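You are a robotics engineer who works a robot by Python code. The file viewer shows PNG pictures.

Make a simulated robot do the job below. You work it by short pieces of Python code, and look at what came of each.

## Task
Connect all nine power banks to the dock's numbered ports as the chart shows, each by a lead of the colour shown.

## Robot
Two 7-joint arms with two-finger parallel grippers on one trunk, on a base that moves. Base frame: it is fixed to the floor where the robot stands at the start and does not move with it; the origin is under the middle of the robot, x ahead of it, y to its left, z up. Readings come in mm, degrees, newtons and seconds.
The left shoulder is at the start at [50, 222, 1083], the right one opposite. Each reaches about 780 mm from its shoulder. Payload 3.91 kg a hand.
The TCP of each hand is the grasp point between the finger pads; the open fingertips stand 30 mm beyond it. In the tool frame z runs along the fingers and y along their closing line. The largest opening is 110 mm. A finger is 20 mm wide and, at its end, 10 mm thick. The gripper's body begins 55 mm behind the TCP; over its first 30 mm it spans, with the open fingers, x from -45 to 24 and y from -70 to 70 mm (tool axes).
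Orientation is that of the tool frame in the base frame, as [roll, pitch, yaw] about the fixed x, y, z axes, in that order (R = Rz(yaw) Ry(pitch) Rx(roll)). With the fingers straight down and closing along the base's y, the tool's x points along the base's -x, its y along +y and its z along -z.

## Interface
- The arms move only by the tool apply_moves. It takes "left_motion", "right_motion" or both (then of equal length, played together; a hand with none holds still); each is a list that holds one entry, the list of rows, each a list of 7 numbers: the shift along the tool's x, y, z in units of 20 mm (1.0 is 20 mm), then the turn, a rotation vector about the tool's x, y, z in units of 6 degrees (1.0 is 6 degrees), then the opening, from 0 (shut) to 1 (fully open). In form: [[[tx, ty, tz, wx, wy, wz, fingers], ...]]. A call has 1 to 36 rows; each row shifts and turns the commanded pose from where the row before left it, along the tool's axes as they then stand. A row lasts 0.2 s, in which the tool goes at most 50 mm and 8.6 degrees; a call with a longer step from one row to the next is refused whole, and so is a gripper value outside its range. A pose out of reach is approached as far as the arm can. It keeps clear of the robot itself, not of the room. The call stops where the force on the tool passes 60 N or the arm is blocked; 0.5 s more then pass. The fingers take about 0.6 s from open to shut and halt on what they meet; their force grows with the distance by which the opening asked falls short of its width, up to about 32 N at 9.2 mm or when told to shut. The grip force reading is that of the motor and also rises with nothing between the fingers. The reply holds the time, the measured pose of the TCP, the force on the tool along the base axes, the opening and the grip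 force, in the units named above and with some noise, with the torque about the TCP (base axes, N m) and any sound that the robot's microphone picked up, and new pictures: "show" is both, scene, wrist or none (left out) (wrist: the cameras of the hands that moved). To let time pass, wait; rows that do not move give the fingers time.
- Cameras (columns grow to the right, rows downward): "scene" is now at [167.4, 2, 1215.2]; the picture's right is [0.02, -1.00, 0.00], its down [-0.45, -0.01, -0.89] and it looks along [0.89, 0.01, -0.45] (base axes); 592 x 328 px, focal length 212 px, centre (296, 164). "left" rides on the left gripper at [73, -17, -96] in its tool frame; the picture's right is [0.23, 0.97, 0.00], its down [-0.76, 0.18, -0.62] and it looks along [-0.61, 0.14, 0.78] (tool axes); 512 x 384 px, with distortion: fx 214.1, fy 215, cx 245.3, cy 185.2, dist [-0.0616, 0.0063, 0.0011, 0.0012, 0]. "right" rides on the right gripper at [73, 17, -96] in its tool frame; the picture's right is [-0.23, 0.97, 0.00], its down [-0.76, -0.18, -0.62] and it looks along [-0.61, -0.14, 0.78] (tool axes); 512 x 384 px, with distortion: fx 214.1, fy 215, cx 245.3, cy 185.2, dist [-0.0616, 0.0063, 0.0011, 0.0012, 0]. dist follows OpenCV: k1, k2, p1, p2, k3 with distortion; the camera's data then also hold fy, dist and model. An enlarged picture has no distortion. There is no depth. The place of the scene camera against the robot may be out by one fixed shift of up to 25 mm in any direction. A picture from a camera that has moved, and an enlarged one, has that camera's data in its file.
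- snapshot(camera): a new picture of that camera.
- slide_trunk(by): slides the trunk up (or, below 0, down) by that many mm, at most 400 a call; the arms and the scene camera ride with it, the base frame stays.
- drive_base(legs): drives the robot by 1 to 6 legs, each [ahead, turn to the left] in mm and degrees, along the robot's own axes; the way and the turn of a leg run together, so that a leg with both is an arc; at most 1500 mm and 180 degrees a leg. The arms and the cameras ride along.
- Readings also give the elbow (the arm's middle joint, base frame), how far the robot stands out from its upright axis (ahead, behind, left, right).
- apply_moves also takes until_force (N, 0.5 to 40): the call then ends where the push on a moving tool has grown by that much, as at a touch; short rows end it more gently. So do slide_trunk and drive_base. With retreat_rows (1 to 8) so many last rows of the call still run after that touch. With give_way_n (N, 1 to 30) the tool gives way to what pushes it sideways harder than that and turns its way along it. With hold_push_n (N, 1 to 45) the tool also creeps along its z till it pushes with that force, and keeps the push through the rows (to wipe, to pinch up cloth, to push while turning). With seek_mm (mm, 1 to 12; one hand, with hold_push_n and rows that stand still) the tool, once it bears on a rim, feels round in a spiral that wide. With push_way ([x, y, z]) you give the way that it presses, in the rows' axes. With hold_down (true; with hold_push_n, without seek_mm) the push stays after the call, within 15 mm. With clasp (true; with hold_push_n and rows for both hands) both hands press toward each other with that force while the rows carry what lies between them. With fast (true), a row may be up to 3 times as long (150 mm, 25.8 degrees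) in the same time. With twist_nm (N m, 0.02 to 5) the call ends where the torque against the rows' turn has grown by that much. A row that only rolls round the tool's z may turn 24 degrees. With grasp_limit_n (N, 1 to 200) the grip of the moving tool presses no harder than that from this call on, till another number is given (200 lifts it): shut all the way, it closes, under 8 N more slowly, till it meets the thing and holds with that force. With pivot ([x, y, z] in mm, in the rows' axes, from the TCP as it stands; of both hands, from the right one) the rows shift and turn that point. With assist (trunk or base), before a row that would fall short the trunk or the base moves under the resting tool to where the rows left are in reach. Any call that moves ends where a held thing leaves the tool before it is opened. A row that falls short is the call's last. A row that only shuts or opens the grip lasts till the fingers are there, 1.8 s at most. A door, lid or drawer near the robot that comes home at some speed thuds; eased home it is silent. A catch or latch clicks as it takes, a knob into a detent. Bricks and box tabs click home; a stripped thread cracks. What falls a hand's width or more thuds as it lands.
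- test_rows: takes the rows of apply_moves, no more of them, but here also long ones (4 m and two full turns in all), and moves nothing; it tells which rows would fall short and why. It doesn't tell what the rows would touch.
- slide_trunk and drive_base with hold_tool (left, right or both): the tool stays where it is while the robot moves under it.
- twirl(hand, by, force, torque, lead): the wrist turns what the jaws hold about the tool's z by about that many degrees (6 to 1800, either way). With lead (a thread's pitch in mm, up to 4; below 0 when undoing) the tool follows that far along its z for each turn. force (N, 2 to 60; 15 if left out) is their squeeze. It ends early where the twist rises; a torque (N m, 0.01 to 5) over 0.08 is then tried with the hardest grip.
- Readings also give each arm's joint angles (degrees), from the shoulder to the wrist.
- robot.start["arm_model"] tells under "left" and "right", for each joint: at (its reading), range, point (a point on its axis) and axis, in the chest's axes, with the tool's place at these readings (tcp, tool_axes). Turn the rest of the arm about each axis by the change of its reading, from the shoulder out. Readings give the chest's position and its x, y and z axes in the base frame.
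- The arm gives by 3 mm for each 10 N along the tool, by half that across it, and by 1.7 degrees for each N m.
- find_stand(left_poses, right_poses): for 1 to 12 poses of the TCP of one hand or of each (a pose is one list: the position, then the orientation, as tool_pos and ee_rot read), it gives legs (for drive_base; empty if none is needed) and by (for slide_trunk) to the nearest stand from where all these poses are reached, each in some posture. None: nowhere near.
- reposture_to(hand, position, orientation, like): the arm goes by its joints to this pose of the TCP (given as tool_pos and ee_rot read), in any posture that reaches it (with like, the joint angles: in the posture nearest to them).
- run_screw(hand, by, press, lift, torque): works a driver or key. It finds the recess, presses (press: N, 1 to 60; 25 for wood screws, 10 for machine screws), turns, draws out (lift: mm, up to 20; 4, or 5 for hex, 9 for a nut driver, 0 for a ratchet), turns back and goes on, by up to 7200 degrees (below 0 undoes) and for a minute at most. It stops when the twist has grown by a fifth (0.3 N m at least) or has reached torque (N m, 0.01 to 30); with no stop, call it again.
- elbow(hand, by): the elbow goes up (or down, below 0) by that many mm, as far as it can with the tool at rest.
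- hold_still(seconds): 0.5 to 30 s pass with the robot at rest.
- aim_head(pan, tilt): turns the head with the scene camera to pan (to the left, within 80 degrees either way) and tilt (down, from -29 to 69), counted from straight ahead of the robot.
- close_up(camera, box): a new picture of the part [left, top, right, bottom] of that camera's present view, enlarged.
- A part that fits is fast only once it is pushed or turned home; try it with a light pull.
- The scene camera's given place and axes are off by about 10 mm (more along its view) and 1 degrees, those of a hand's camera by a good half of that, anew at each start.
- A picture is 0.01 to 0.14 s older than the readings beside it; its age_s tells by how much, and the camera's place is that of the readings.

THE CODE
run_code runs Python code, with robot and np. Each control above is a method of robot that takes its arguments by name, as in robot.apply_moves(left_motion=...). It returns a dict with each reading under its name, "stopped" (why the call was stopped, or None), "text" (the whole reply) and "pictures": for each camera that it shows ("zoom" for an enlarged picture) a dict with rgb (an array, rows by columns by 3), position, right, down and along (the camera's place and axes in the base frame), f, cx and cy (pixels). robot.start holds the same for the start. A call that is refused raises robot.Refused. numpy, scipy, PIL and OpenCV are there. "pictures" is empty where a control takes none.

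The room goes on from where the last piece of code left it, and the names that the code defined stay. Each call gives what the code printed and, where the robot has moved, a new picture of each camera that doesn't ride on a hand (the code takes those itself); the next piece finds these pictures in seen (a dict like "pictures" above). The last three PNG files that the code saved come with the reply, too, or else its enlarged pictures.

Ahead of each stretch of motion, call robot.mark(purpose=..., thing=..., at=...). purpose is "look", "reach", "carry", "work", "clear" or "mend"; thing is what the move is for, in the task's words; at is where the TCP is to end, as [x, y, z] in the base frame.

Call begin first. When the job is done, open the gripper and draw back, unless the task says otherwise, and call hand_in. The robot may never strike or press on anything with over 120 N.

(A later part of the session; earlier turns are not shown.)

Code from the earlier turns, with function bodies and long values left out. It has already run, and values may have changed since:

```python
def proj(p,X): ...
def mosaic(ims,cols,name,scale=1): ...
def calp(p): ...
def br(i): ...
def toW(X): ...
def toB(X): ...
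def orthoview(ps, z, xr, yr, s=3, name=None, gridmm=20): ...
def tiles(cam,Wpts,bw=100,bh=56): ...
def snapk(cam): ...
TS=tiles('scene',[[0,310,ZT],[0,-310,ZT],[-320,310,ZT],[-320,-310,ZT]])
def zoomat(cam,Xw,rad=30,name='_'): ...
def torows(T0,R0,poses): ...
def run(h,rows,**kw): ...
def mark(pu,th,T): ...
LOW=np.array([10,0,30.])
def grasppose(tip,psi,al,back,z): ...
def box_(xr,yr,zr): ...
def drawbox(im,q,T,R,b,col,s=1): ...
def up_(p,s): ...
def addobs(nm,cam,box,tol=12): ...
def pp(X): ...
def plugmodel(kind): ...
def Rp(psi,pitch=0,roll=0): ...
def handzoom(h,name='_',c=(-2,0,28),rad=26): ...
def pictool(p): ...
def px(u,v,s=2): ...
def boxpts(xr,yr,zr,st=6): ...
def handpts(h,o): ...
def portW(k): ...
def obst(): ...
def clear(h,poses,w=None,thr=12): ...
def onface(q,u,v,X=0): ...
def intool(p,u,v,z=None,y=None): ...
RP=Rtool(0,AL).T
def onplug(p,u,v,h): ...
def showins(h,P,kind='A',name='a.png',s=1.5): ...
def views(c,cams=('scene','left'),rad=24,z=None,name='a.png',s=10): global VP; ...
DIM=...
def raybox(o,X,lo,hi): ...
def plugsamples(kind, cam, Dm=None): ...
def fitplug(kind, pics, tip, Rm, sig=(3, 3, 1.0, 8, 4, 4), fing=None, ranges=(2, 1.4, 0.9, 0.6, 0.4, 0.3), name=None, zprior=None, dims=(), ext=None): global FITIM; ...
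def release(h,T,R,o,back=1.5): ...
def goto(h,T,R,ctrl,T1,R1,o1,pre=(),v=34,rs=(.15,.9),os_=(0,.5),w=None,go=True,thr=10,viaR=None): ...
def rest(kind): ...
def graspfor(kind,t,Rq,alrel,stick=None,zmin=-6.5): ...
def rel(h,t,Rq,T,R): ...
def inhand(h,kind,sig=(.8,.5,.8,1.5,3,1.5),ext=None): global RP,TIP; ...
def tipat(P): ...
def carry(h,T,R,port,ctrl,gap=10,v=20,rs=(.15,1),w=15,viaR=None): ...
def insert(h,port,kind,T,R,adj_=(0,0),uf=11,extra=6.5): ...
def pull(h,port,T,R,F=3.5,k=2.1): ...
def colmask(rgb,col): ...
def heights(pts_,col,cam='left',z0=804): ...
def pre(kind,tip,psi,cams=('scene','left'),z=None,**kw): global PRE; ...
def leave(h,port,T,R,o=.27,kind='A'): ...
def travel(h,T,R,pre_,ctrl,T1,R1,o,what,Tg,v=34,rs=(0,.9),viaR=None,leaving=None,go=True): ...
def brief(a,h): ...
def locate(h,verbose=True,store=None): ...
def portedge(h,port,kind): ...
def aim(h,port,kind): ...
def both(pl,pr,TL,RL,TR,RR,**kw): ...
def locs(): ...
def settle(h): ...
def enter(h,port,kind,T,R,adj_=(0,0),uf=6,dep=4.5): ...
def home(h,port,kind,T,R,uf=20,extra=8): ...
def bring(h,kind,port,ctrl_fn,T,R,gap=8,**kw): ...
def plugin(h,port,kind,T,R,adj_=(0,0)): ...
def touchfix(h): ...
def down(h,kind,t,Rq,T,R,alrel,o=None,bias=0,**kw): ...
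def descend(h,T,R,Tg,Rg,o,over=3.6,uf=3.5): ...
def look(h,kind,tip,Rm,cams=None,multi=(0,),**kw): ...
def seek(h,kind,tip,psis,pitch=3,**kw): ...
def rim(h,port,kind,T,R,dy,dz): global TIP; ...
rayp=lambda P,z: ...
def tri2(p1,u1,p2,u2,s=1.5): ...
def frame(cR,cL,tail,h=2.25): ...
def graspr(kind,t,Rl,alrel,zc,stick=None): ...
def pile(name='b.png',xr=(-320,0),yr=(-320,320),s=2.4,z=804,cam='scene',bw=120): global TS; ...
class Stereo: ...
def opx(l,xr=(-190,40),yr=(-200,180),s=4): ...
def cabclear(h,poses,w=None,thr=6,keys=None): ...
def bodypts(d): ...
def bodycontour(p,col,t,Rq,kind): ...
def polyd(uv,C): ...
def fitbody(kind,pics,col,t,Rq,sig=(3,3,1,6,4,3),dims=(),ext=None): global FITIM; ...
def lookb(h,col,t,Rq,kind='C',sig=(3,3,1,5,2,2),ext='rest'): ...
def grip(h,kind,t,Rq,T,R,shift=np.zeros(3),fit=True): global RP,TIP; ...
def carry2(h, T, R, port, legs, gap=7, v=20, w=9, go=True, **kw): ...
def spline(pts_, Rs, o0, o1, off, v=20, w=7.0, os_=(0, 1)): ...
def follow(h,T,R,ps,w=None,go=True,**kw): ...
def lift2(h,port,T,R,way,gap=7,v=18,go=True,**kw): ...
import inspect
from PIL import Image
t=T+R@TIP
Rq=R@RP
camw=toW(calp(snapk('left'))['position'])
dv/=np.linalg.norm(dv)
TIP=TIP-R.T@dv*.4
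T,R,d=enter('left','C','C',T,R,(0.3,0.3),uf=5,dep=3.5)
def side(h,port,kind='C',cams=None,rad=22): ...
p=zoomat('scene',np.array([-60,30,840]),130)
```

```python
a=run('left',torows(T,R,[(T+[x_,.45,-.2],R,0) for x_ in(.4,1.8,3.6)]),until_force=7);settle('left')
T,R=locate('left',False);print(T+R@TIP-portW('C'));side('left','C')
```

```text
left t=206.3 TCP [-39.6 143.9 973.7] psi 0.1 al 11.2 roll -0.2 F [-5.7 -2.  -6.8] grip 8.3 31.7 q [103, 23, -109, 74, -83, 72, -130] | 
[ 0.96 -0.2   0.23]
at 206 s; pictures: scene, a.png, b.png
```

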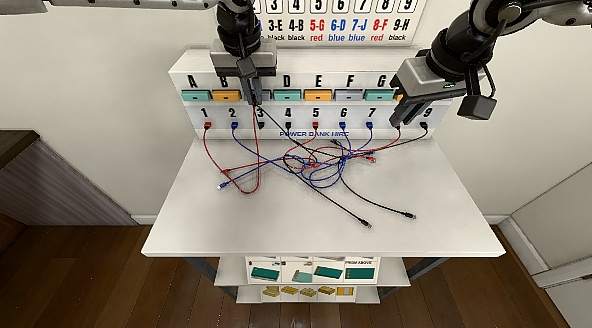

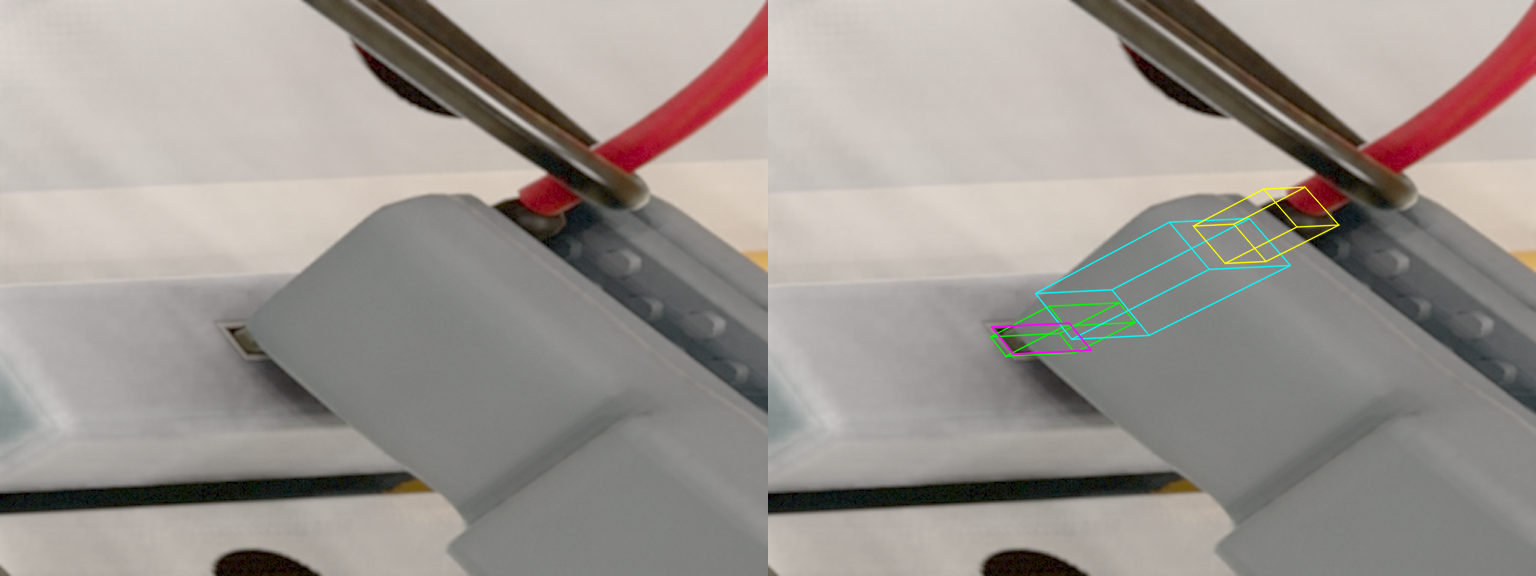

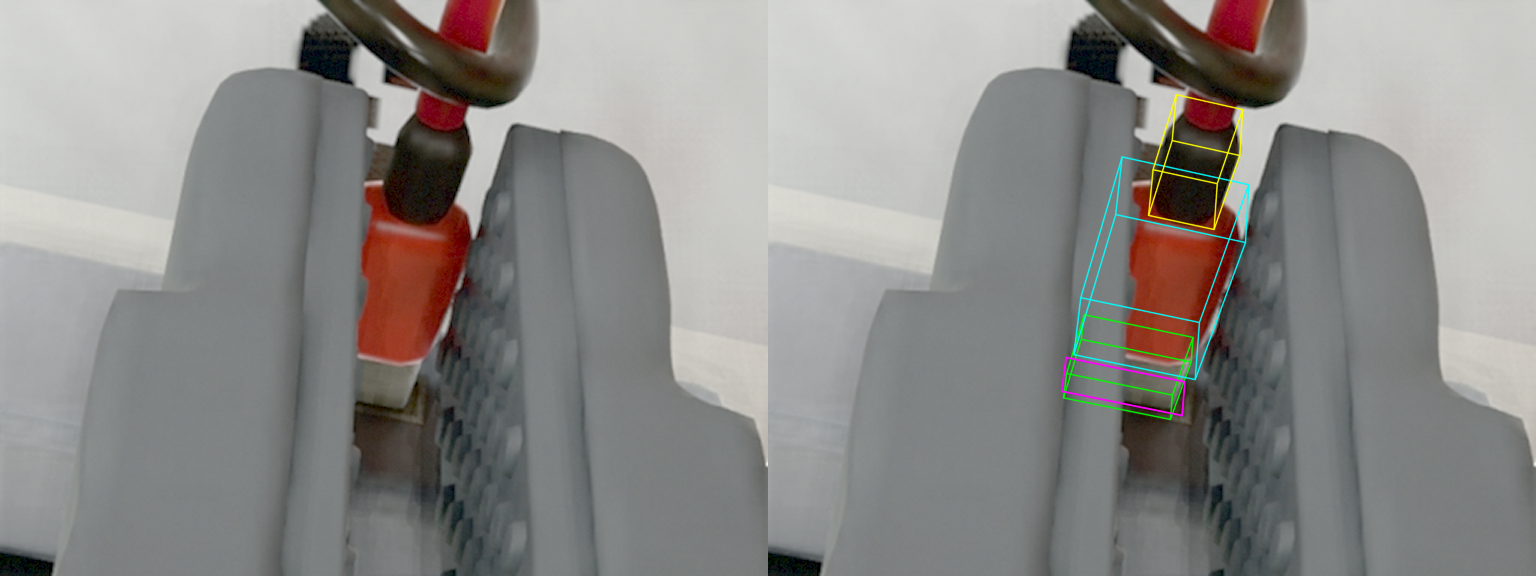

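```python
P=portW('C')
for cam,n in(('right','a'),('left','b')):
    p=zoomat(cam,P+[0,-3 if cam=='right' else 2,0],6);im=up_(p,2);g=im.astype(np.float32);g=np.clip((g/g.max())**.6*270,0,255).astype(np.uint8);q=calp(p);o=g.copy()
    drawbox(o,q,P,np.eye(3),box_((0,0),(-4.65,4.65),(-1.75,1.75)),(255,0,255),2)
    drawbox(o,q,T+R@TIP,R@RP,box_((-6.7,0),(-4.15,4.15),(-1.25,1.25)),(0,255,0),2)
    mosaic([g,o],2,n+'.png');print(p['f'])
```

```text
2859.0
2859.0
at 206 s; pictures: none, as the robot has not moved
```

```python
import os
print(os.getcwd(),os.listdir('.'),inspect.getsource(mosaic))
for cam,nn_ in(('right','a'),('left','b')):
    p=zoomat(cam,P+[0,-3 if cam=='right' else 2,0],6);im=up_(p,2);g=im.astype(np.float32);g=np.clip((g/g.max())**.6*270,0,255).astype(np.uint8);q=calp(p);o=g.copy()
    drawbox(o,q,P,np.eye(3),box_((0,0),(-4.65,4.65),(-1.75,1.75)),(255,0,255),2)
    drawbox(o,q,T+R@TIP,R@RP,box_((-6.7,0),(-4.15,4.15),(-1.25,1.25)),(0,255,0),2)
    print(g.shape);Image.fromarray(np.hstack([g[130:640,200:850],o[130:640,200:850]])).save(nn_+'.png')
```

```text
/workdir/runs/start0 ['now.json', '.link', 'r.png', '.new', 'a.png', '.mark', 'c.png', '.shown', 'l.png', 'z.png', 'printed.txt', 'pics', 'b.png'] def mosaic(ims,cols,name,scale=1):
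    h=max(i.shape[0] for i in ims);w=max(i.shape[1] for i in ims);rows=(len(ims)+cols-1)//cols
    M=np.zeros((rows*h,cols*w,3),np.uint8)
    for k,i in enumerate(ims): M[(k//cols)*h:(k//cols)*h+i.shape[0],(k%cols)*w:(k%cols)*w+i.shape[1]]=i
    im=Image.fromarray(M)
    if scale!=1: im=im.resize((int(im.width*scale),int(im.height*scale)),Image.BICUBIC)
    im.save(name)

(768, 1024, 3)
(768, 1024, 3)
at 206 s; pictures: a.png, b.png
```

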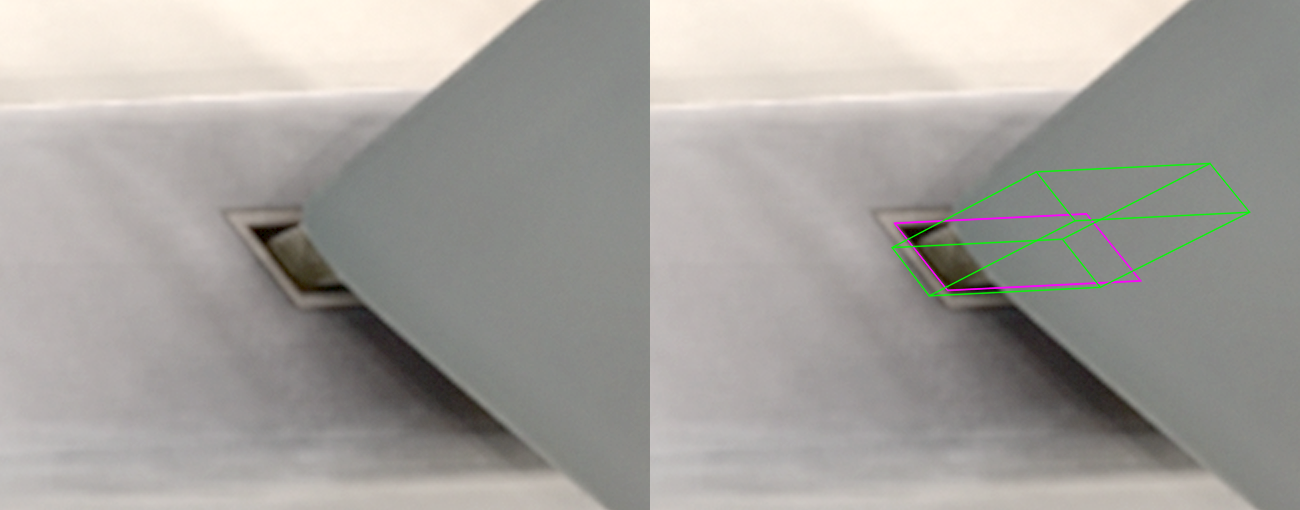

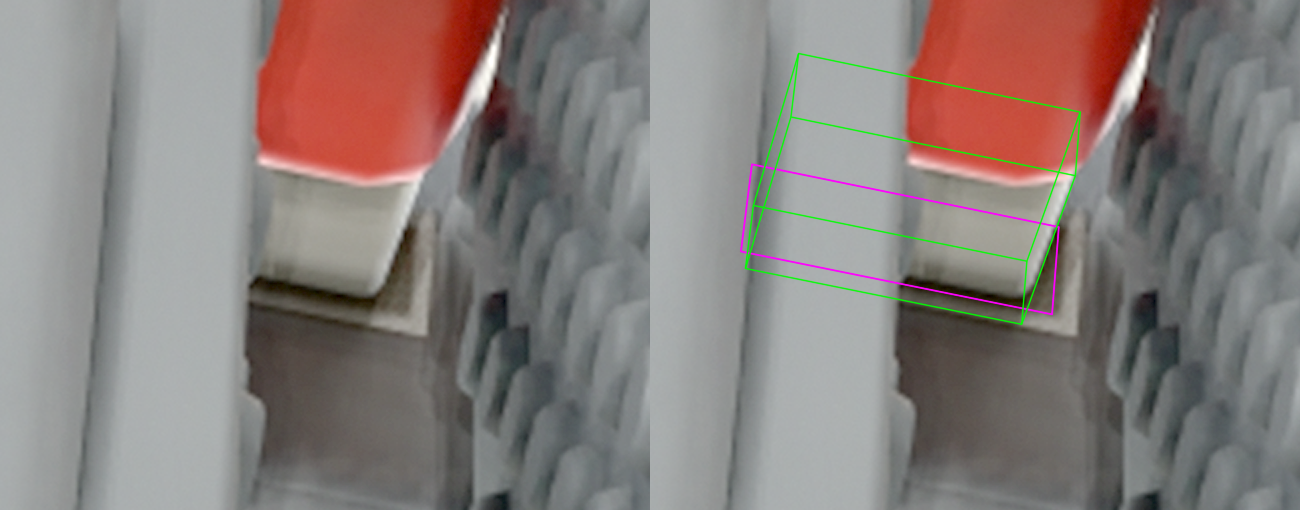

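```python
T,R,ok=home('left','C','C',T,R,uf=13,extra=4);print(ok)
```

```text
left t=207.4 TCP [-33.4 145.2 973.8] psi 0.3 al 10.8 roll 0.0 F [-13.4  -0.4  -4.1] grip 8.3 31.6 q [102, 22, -109, 71, -83, 73, -132] | 
    ['heard: snap']
tip [6.74 0.21 0.05] torque [-0.02  0.41  0.03]
True
at 207 s; pictures: scene, a.png
```

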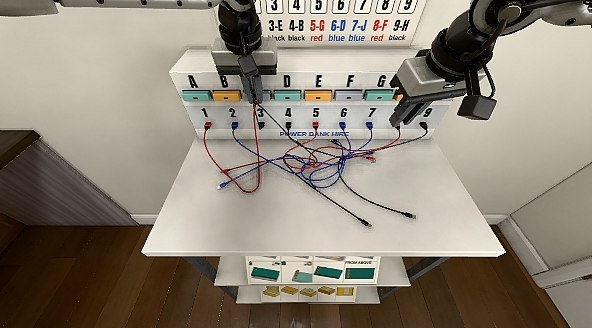

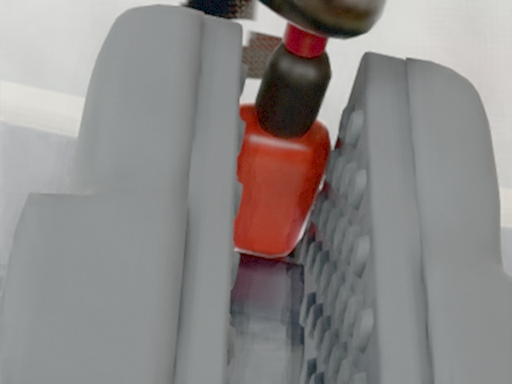

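```python
T,R=pull('left','C',T,R,F=2.5,k=2.0);settle('left');T,R=locate('left')
p=zoomat('right',P+[-12,0,0],40);Image.fromarray(br(up_(p,1.5))).save('a.png')
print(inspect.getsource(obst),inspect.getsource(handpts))
```

```text
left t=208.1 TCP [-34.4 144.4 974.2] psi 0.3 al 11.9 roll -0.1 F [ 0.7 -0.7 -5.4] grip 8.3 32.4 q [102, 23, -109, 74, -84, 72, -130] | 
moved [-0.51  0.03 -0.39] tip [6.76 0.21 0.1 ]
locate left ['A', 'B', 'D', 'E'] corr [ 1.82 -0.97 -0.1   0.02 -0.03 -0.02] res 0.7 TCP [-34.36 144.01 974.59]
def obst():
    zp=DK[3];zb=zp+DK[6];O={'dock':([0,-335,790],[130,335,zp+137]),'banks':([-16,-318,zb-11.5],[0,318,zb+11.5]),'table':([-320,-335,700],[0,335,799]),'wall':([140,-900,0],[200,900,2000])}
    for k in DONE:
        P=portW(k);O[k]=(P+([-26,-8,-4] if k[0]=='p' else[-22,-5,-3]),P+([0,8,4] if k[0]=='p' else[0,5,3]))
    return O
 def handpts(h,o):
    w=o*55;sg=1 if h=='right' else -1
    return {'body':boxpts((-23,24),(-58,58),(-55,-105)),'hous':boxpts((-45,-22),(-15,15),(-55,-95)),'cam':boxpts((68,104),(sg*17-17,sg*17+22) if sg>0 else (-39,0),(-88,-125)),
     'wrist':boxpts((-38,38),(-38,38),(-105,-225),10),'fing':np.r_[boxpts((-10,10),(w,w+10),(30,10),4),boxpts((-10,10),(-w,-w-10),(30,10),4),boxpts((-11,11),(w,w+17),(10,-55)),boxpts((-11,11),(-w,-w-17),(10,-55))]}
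at 208 s; pictures: scene, a.png
```

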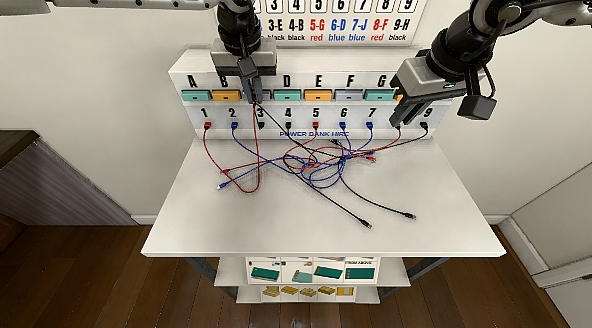

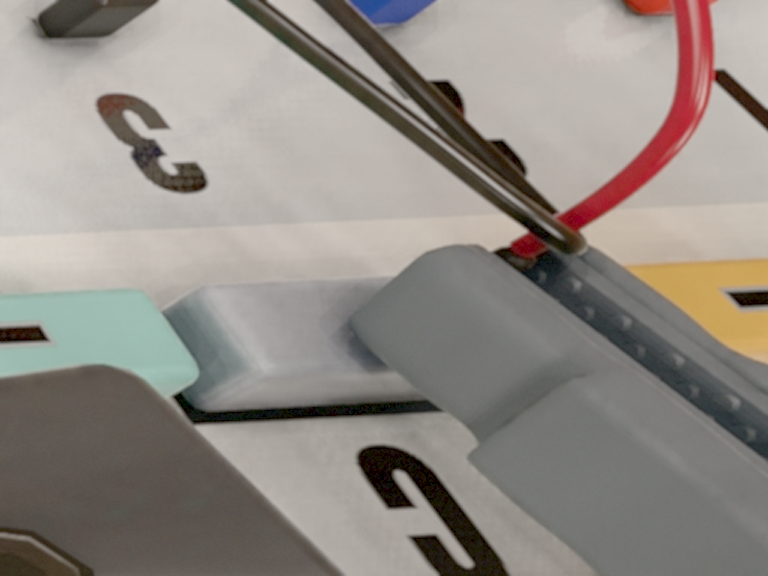

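```python
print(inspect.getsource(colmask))
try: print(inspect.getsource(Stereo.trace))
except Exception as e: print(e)
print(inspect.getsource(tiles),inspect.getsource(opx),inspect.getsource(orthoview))
locs();locate('right')
pA=zoomat('scene',np.array([-100,145,870]),110);pB=zoomat('right',np.array([-90,145,870]),130);pC=zoomat('left',np.array([-90,145,880]),60)
gx,gy,gz=np.meshgrid(np.arange(-200,-40,1.5),np.arange(110,175,1.),np.arange(800,955,1.5),indexing='ij');G=np.stack([gx.ravel(),gy.ravel(),gz.ravel()],1);GB=toB(G);ok=np.ones(len(G),bool)
for p in(pA,pB):
    m=colmask(p['rgb'],'r');uv=np.round(proj(calp(p),GB)).astype(int);ins=(uv[:,0]>=0)&(uv[:,0]<m.shape[1])&(uv[:,1]>=0)&(uv[:,1]<m.shape[0]);v_=np.zeros(len(G),bool);v_[ins]=m[uv[ins,1],uv[ins,0]]>0;ok&=v_
Gs=G[ok]
for z_ in range(945,800,-10):
    g_=Gs[np.abs(Gs[:,2]-z_)<2.5]
    if len(g_): print(z_,len(g_),np.round(np.percentile(g_[:,0],[0,50,100])),np.round(np.percentile(g_[:,1],[0,50,100])))
Image.fromarray(up_(pA,1.5)).save('a.png');Image.fromarray(up_(pB,1.5)).save('b.png')
```

```text
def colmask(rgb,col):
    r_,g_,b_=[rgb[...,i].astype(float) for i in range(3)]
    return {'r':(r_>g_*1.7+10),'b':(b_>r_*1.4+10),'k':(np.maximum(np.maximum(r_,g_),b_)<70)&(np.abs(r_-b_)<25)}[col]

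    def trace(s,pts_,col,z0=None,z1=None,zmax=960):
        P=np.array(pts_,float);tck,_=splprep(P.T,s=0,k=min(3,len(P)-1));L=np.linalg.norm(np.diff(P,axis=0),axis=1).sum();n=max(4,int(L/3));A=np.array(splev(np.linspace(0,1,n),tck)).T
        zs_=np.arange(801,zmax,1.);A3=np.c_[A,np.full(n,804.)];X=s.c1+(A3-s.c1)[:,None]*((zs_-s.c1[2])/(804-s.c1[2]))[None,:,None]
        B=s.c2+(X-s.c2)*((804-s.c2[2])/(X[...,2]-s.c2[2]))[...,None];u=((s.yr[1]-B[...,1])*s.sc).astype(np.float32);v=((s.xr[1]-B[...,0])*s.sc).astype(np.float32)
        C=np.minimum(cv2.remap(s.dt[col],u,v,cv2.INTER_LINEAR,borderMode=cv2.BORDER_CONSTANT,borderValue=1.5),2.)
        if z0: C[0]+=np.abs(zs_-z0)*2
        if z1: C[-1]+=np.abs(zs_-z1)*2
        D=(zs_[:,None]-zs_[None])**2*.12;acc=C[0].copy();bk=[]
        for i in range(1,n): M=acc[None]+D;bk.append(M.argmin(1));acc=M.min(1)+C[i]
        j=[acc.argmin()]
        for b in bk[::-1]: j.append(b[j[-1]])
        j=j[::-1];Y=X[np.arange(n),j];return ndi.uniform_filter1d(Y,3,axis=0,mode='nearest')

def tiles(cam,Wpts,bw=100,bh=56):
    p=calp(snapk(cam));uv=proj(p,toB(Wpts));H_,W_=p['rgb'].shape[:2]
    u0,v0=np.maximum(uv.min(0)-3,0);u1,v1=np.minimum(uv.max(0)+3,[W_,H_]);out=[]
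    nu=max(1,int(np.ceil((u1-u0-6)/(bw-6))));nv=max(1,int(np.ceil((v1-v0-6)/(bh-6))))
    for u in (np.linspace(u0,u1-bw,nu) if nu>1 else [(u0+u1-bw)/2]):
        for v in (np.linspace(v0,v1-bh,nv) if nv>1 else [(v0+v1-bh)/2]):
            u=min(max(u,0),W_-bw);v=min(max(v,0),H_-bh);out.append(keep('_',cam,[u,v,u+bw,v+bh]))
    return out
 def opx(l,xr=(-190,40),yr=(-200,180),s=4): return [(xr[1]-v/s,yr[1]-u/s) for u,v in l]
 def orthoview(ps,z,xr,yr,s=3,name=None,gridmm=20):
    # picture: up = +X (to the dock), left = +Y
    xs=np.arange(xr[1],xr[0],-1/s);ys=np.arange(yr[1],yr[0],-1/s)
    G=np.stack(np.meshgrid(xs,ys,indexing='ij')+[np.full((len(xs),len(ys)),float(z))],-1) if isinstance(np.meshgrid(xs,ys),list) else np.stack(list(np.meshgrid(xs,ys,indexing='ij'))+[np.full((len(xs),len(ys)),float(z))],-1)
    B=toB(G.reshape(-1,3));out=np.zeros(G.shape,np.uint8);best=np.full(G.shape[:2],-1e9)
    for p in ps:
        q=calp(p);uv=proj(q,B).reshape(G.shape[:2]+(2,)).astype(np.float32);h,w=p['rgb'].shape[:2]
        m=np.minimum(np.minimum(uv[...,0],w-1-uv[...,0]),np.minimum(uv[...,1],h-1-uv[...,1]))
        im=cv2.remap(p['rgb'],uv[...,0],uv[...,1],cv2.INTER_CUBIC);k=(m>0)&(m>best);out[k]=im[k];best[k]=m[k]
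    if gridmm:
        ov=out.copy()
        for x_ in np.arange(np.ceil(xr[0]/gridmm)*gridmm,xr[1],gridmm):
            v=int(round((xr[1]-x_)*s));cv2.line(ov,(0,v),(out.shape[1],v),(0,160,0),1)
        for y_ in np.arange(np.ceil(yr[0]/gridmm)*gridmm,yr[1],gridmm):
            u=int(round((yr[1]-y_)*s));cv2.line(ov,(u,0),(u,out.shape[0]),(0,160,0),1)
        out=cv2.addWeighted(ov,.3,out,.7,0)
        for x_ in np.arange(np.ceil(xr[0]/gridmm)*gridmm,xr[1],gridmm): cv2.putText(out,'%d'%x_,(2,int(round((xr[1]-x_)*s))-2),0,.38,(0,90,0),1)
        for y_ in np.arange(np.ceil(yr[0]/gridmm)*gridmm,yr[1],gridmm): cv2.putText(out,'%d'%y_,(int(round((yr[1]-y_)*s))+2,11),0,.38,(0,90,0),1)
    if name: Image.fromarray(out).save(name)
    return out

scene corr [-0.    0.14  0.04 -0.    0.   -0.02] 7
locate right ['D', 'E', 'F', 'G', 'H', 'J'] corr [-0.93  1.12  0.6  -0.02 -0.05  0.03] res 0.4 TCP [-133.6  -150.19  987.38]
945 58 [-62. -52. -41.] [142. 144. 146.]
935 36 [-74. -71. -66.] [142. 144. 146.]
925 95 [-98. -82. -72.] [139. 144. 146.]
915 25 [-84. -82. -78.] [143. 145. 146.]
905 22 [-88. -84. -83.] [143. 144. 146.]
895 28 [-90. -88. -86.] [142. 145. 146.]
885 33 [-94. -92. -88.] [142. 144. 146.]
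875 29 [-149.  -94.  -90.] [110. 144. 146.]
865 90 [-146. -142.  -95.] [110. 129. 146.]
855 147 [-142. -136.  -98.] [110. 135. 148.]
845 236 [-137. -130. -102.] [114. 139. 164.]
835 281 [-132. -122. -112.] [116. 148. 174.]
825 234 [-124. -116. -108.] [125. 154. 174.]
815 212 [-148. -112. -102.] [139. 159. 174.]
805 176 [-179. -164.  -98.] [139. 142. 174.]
at 208 s; pictures: a.png, b.png
```

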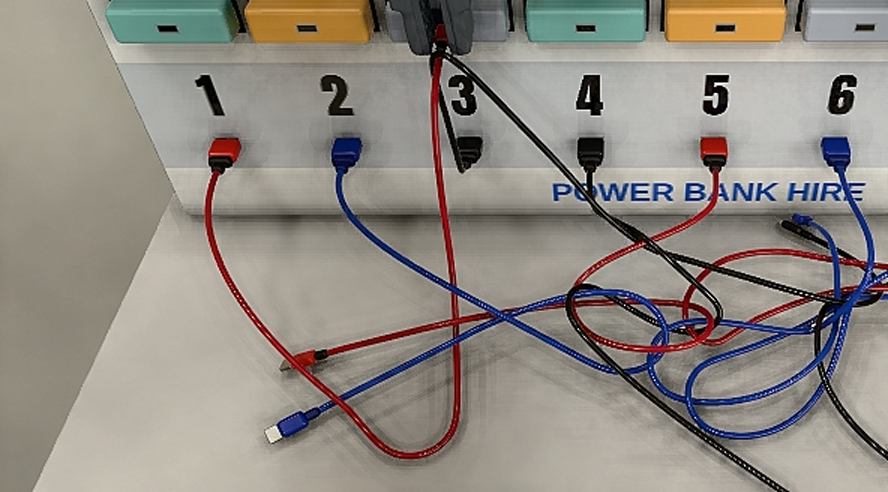

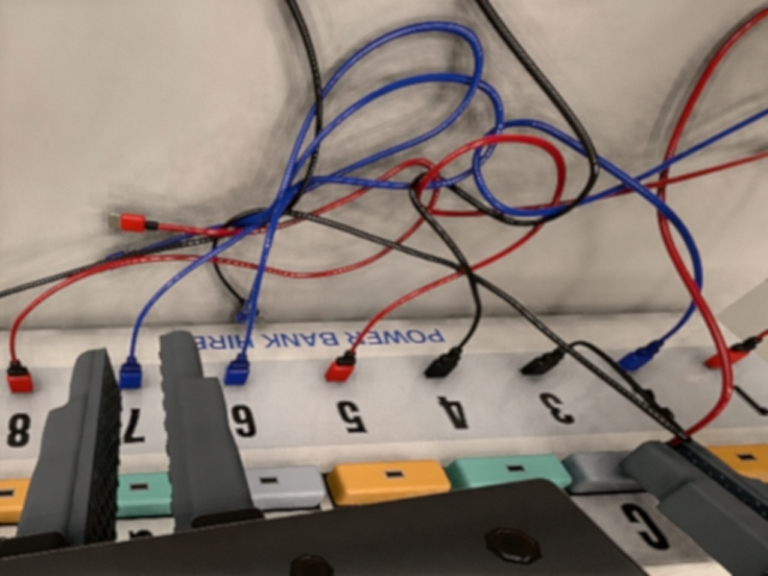

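```python
T,R=locate('left',False);L0=T+R@LOW;print(L0)
pts=[L0+[-.5,0,-.5],[-52,144,936],[-72,144,928],[-89,144,911],[-98,144,888]]
ps=[(T+[0,0,-1.5],R,.12)]+spline(pts,[R]*5,.12,.12,LOW,v=8)
mark('mend','black lead of port 3, caught on the red lead',ps[-1][0])
a=follow('left',T,R,ps,until_force=8)
p=zoomat('scene',np.array([-60,60,860]),140);Image.fromarray(up_(p,2)).save('a.png')
p=zoomat('right',np.array([-60,140,900]),80);Image.fromarray(up_(p,1.5)).save('b.png')
p=snapk('left');Image.fromarray(up_(p,1.5)).save('c.png')
```

```text
[-38.01 143.94 943.19]
clearance {('fing', 'banks'): (2.4, 0), ('fing', 'C'): (1.3, 2)} of 11
left t=212.2 TCP [-96.7 144.3 919.9] psi 0.3 al 11.9 roll -0.1 F [-0.6  0.2  0.9] grip 13.3 0.1 q [100, 29, -113, 92, -92, 66, -116] |
at 212 s; pictures: scene, a.png, b.png, c.png
```

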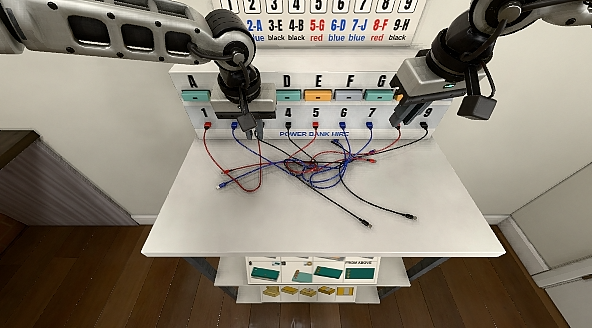

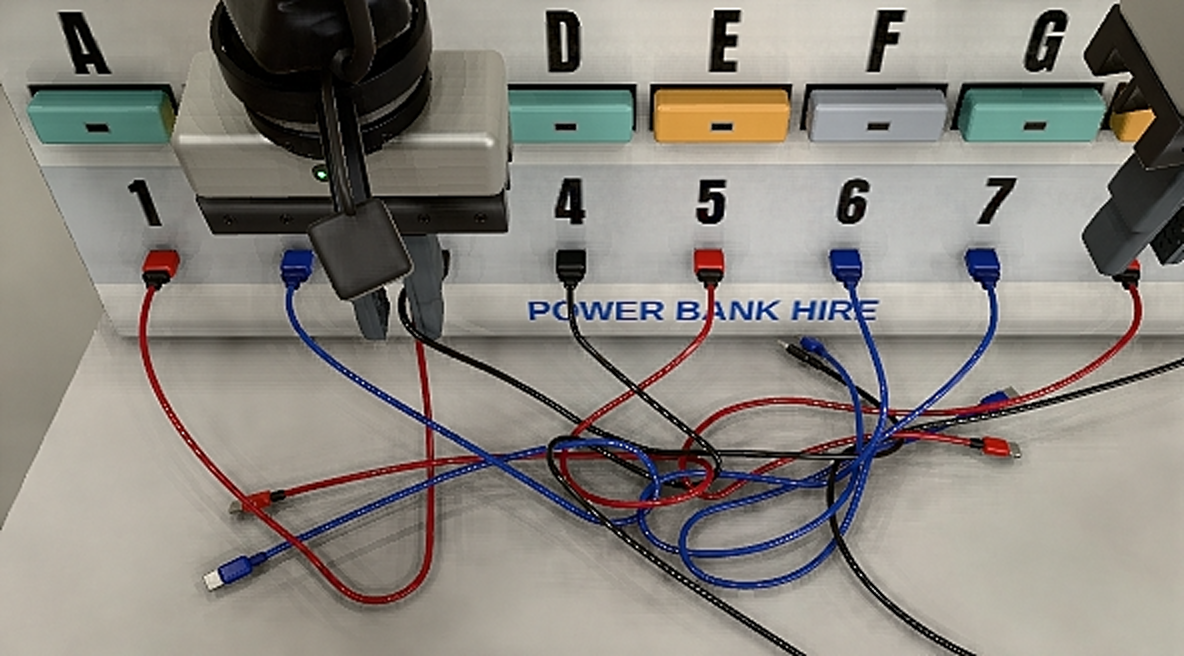

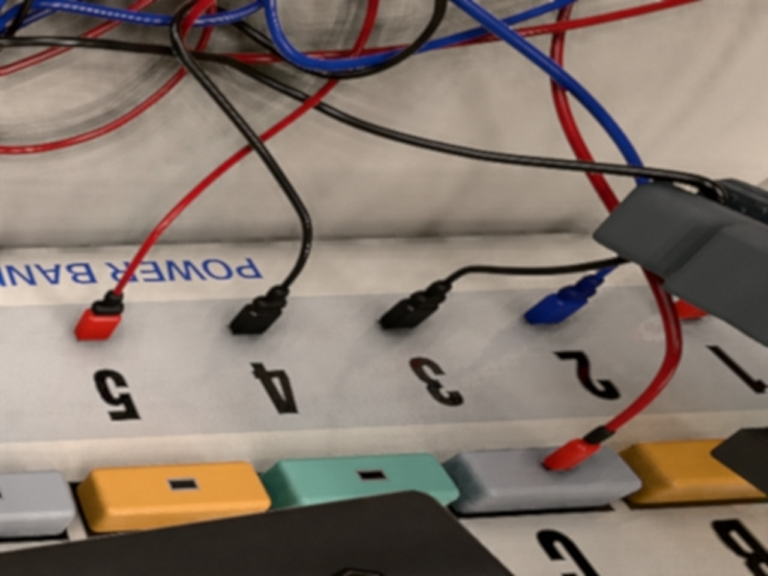

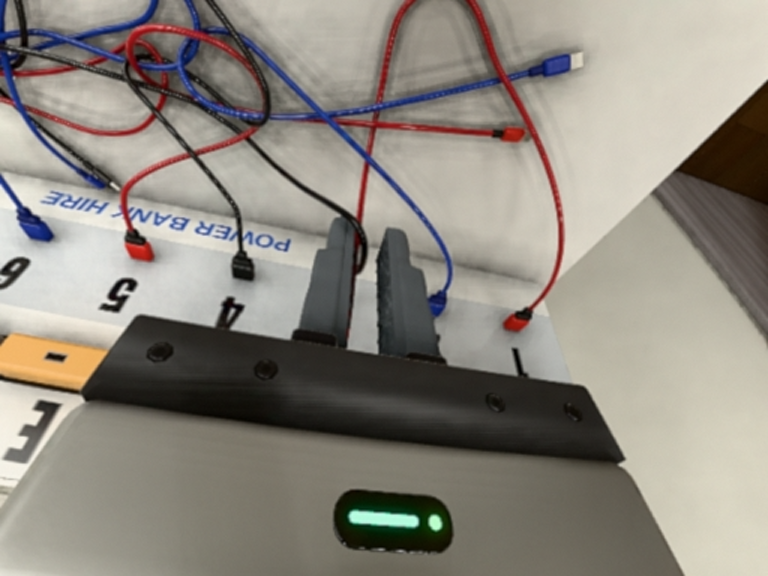

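```python
locs();TL,RL=locate('left');TR,RR=locate('right')
xr=(-180,10);yr=(-190,110)
pile('a.png',xr,yr,5,804,'scene',70);TS1=TS
pile('b.png',xr,yr,5,804,'right',130);TS2=TS
pile('c.png',xr,yr,5,804,'left',130);TS3=TS
print([toW(calp(t_[0])['position']) for t_ in(TS1,TS2,TS3)])
```

```text
scene corr [ 0.01  0.11  0.13 -0.   -0.    0.01] 6
locate left ['E'] corr [ 1.09 -0.05  1.31  0.    0.02 -0.  ] res 0.1 TCP [-95.56 143.46 920.43]
locate right ['D', 'E', 'F', 'G', 'H', 'J'] corr [ 0.75  0.55 -0.28 -0.01 -0.03 -0.02] res 0.8 TCP [-134.24 -150.17  987.85]
[array([-459.81,   49.73, 1214.3 ]), array([-230.11, -158.34, 1055.68]), array([-194.89,  125.03, 1003.02])]
at 212 s; pictures: a.png, b.png, c.png
```

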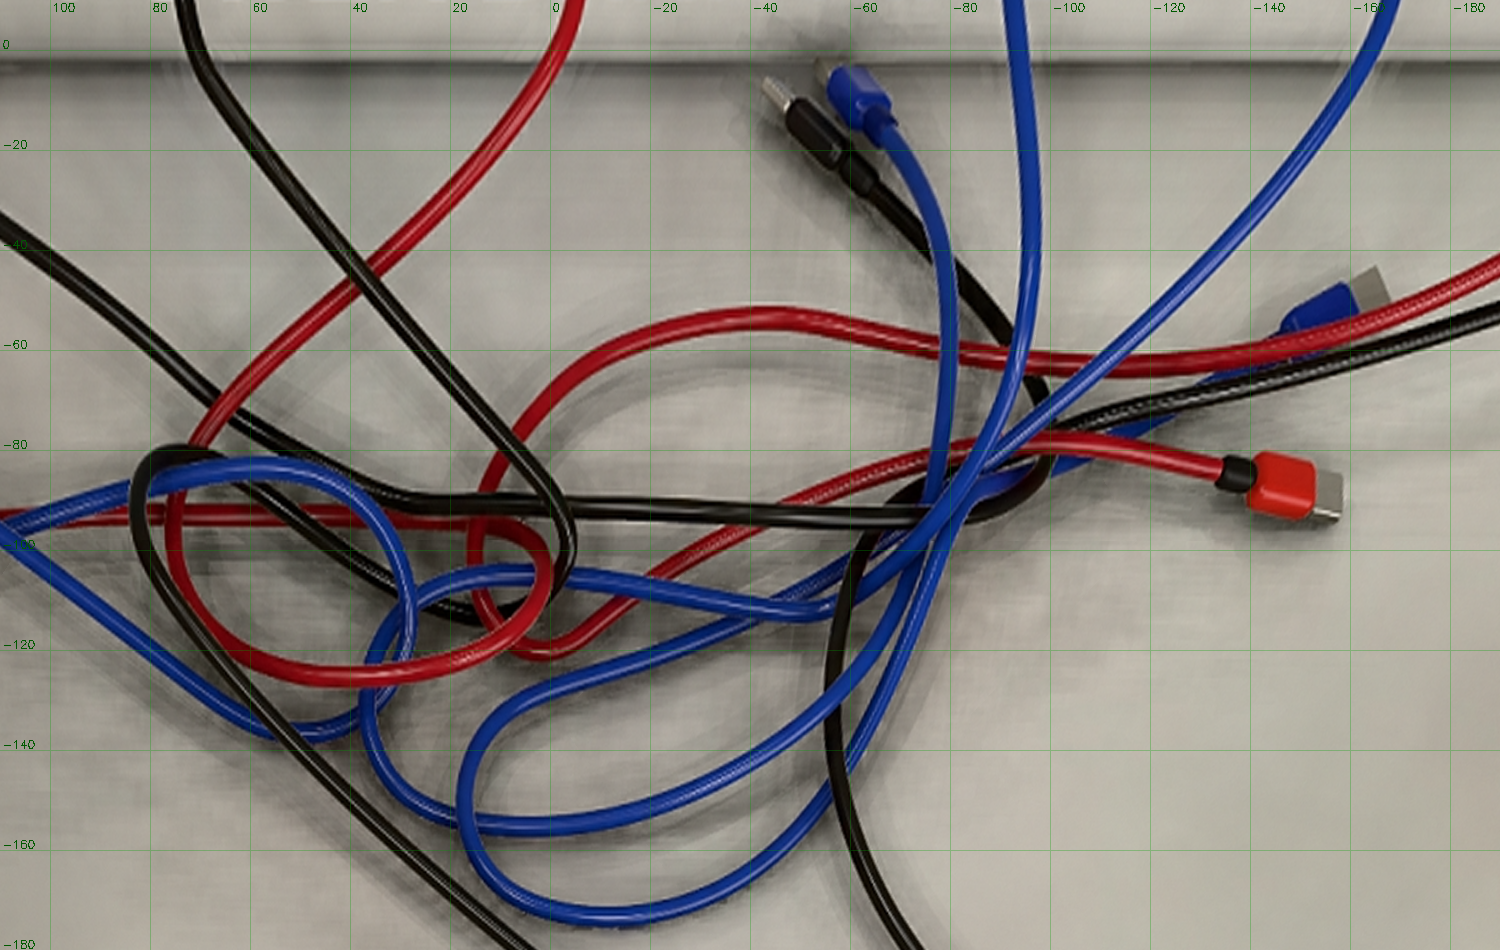

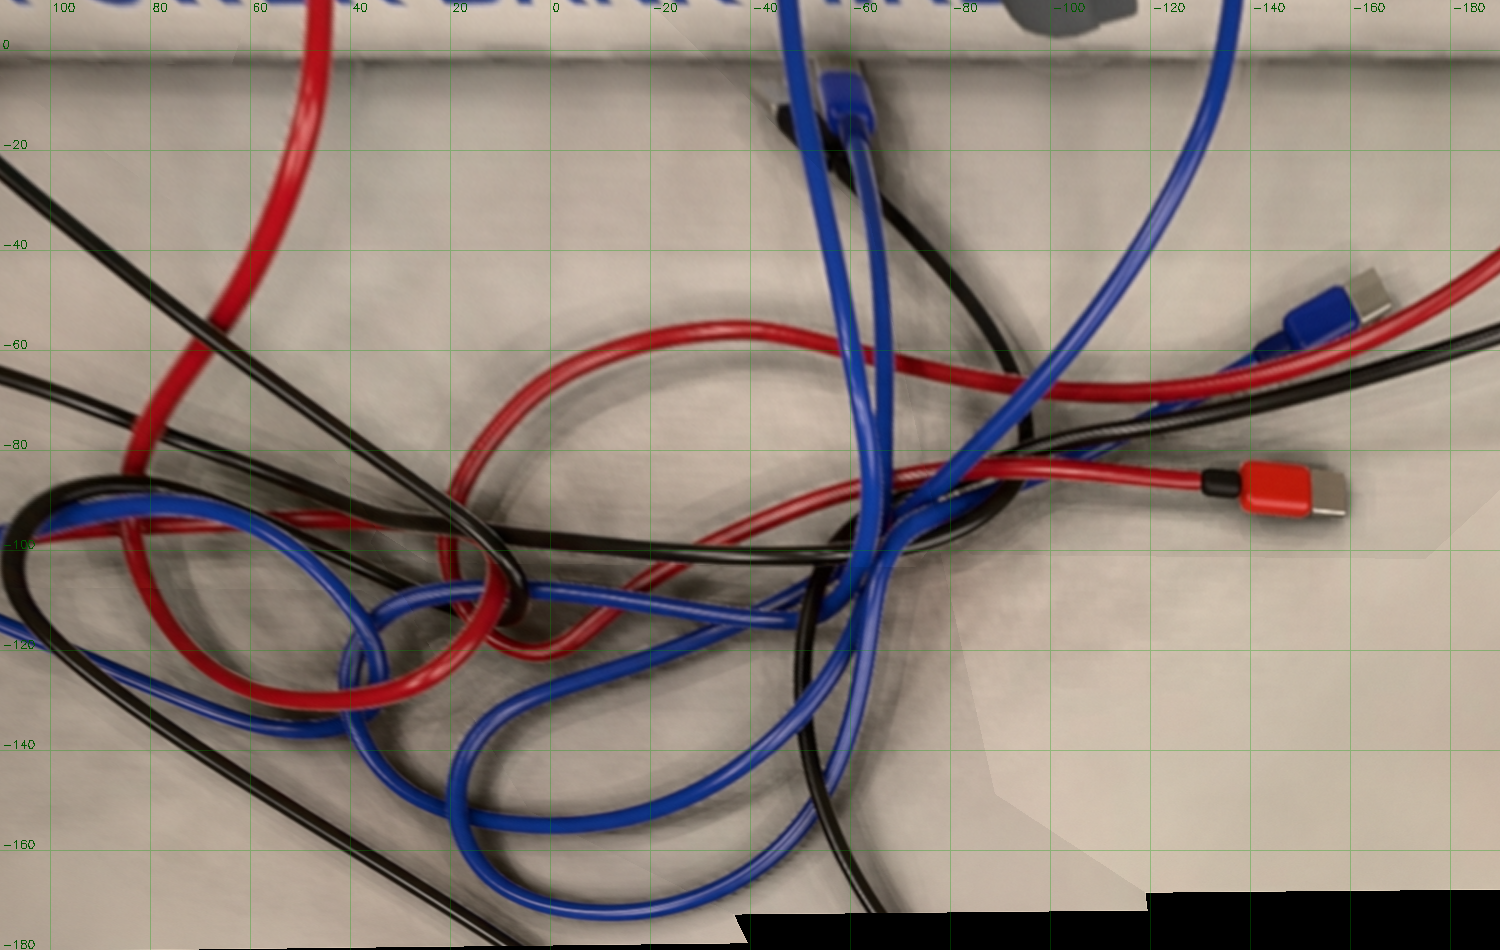

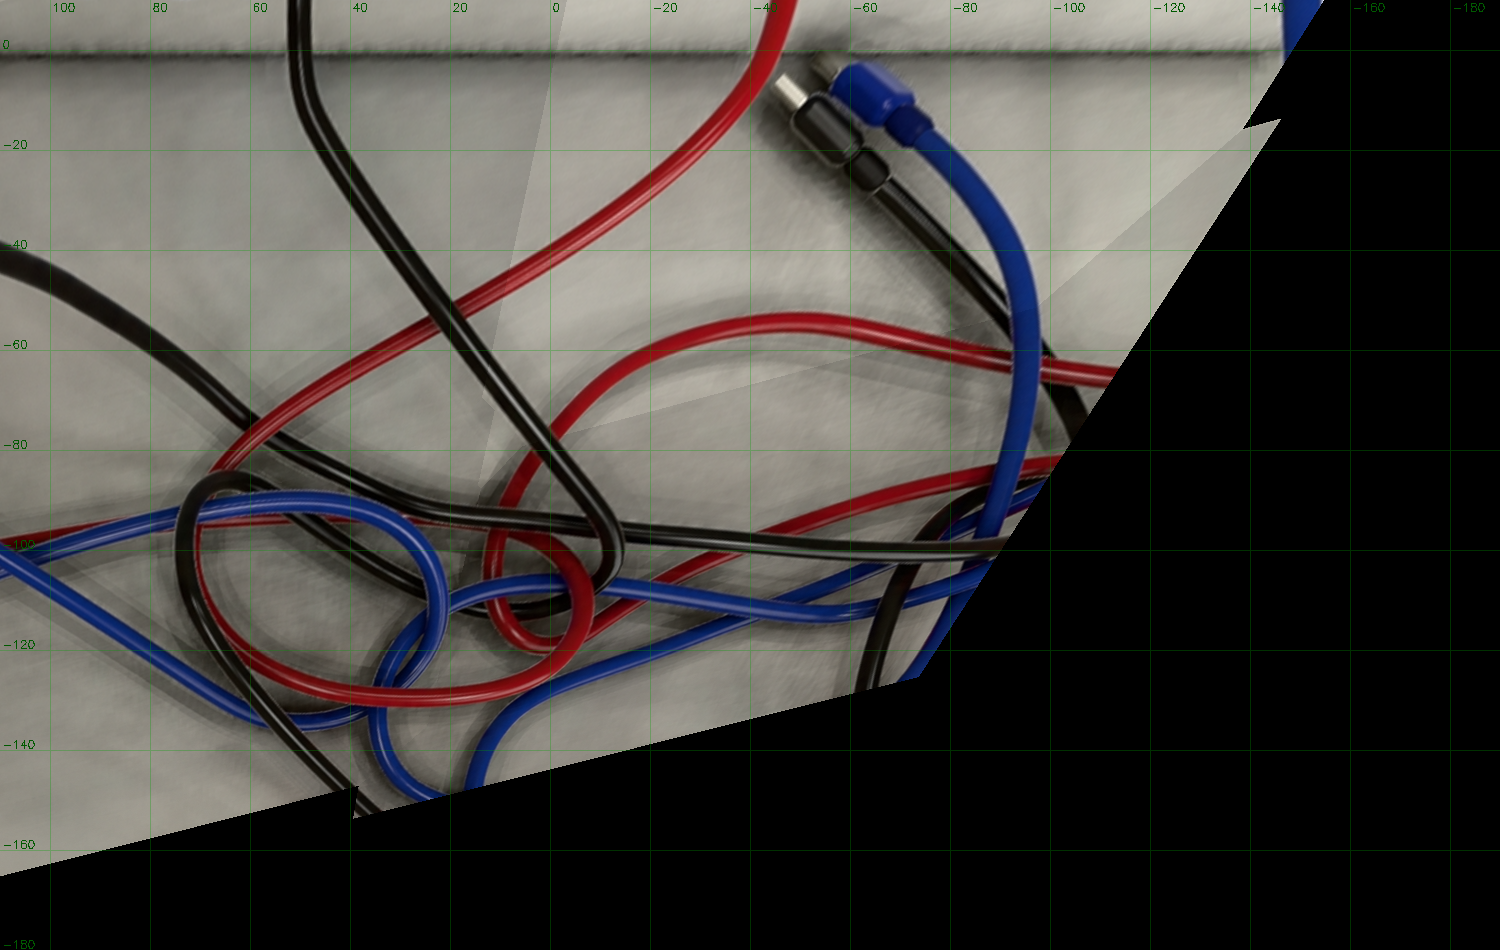

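```python
import shutil;print(shutil.which('gcc'),shutil.which('cc'),os.cpu_count())
def shot(cam,c,rad,name,s=2,gam=.65):
    p=zoomat(cam,np.array(c,float),rad);im=up_(p,s).astype(np.float32)/255;Image.fromarray((np.clip(im**gam*1.05,0,1)*255).astype(np.uint8)).save(name);return p
shot('scene',[-95,-78,812],36,'a.png');shot('right',[-95,-78,812],36,'b.png');shot('left',[-90,-60,812],45,'c.png')
```

```text
None None 2
at 212 s; pictures: a.png, b.png, c.png
```

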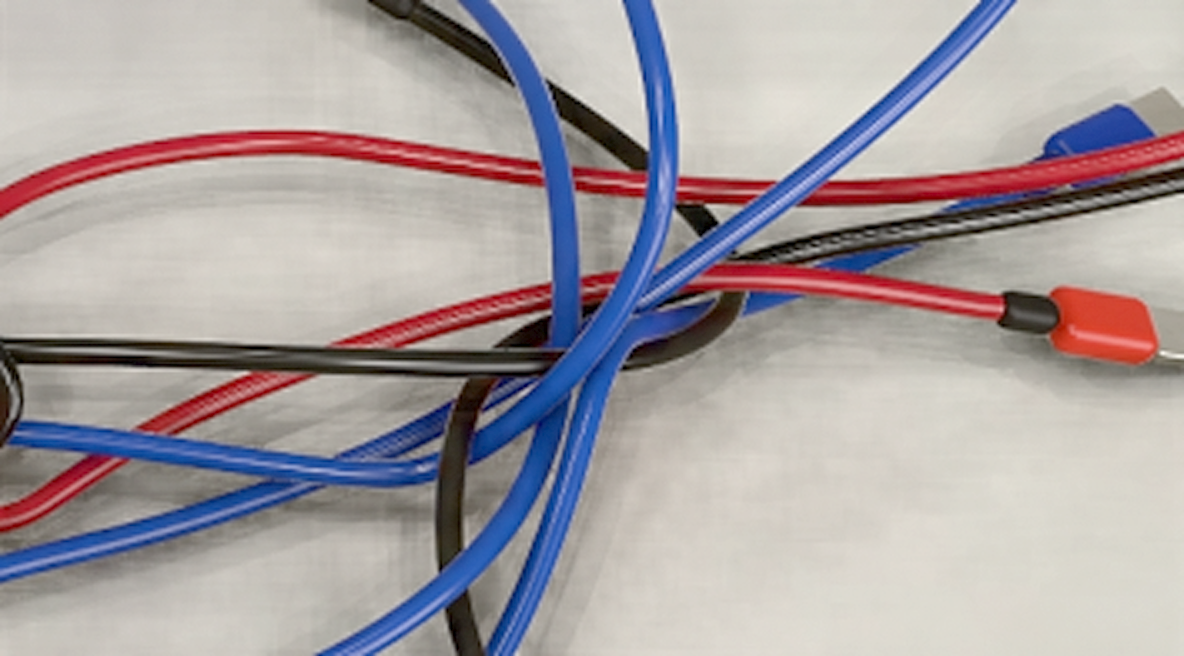

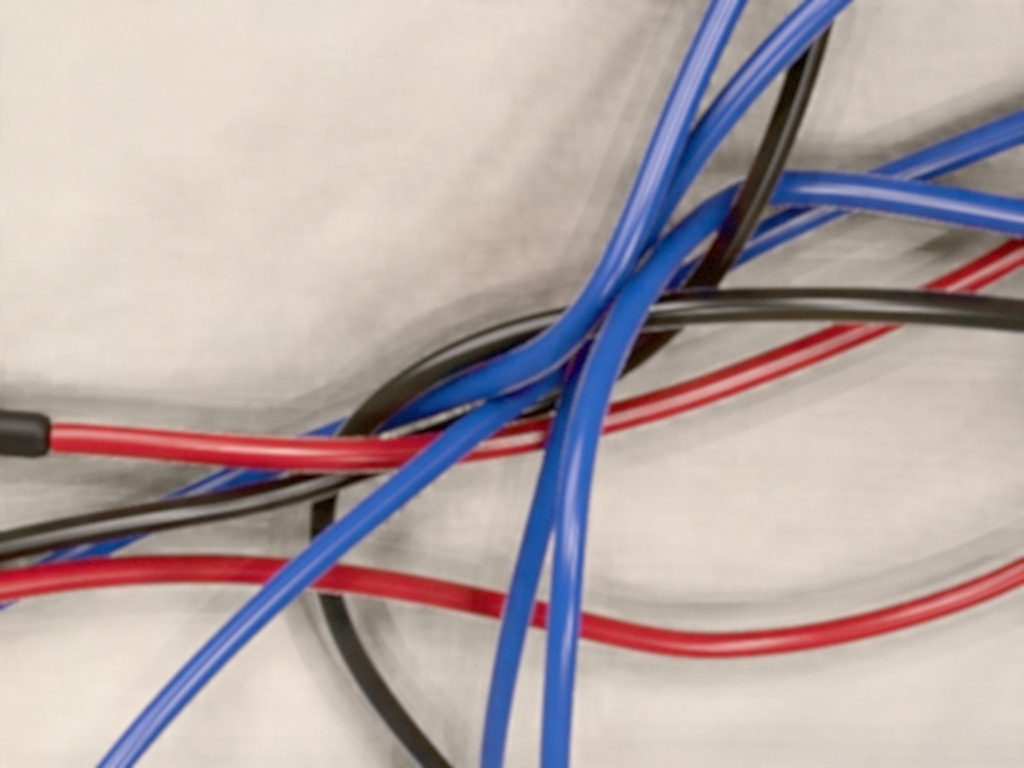

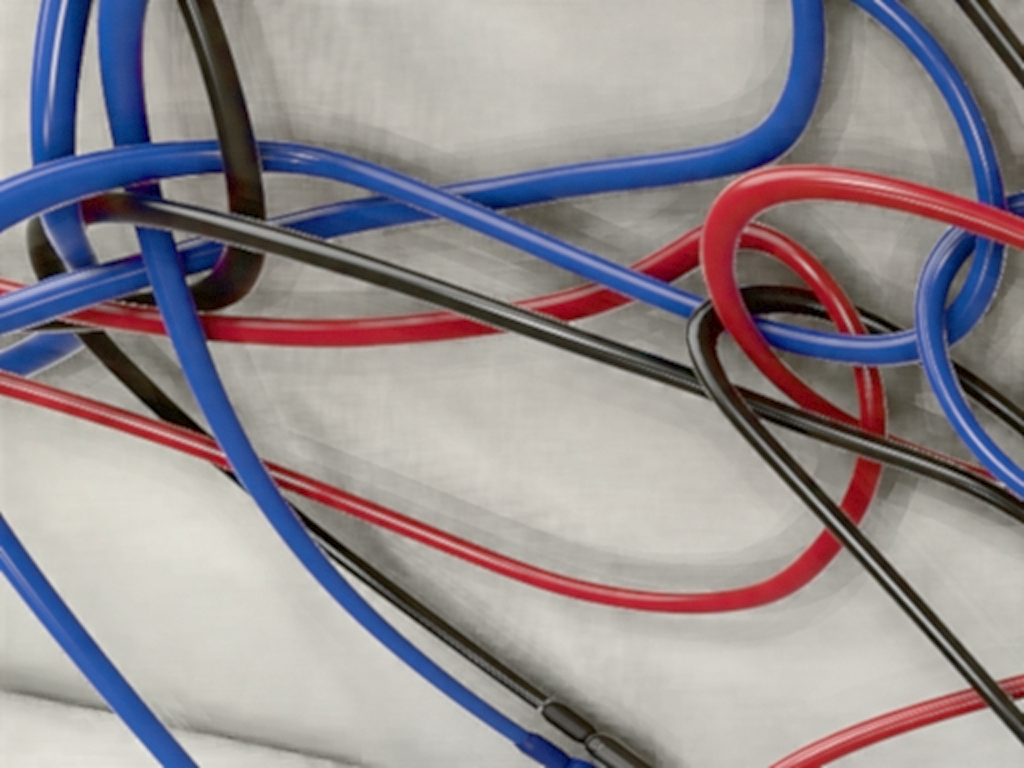

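```python
XR=(-300,100);YR=(-380,340)
pile('a.png',XR,YR,2.2,804,'scene',110);TA=TS
pile('b.png',(-260,60),(-340,300),2.2,804,'right',170);TB=TS
pile('c.png',(-260,60),(-150,340),2.2,804,'left',170);TC=TS
```

```text
at 212 s; pictures: a.png, b.png, c.png
```

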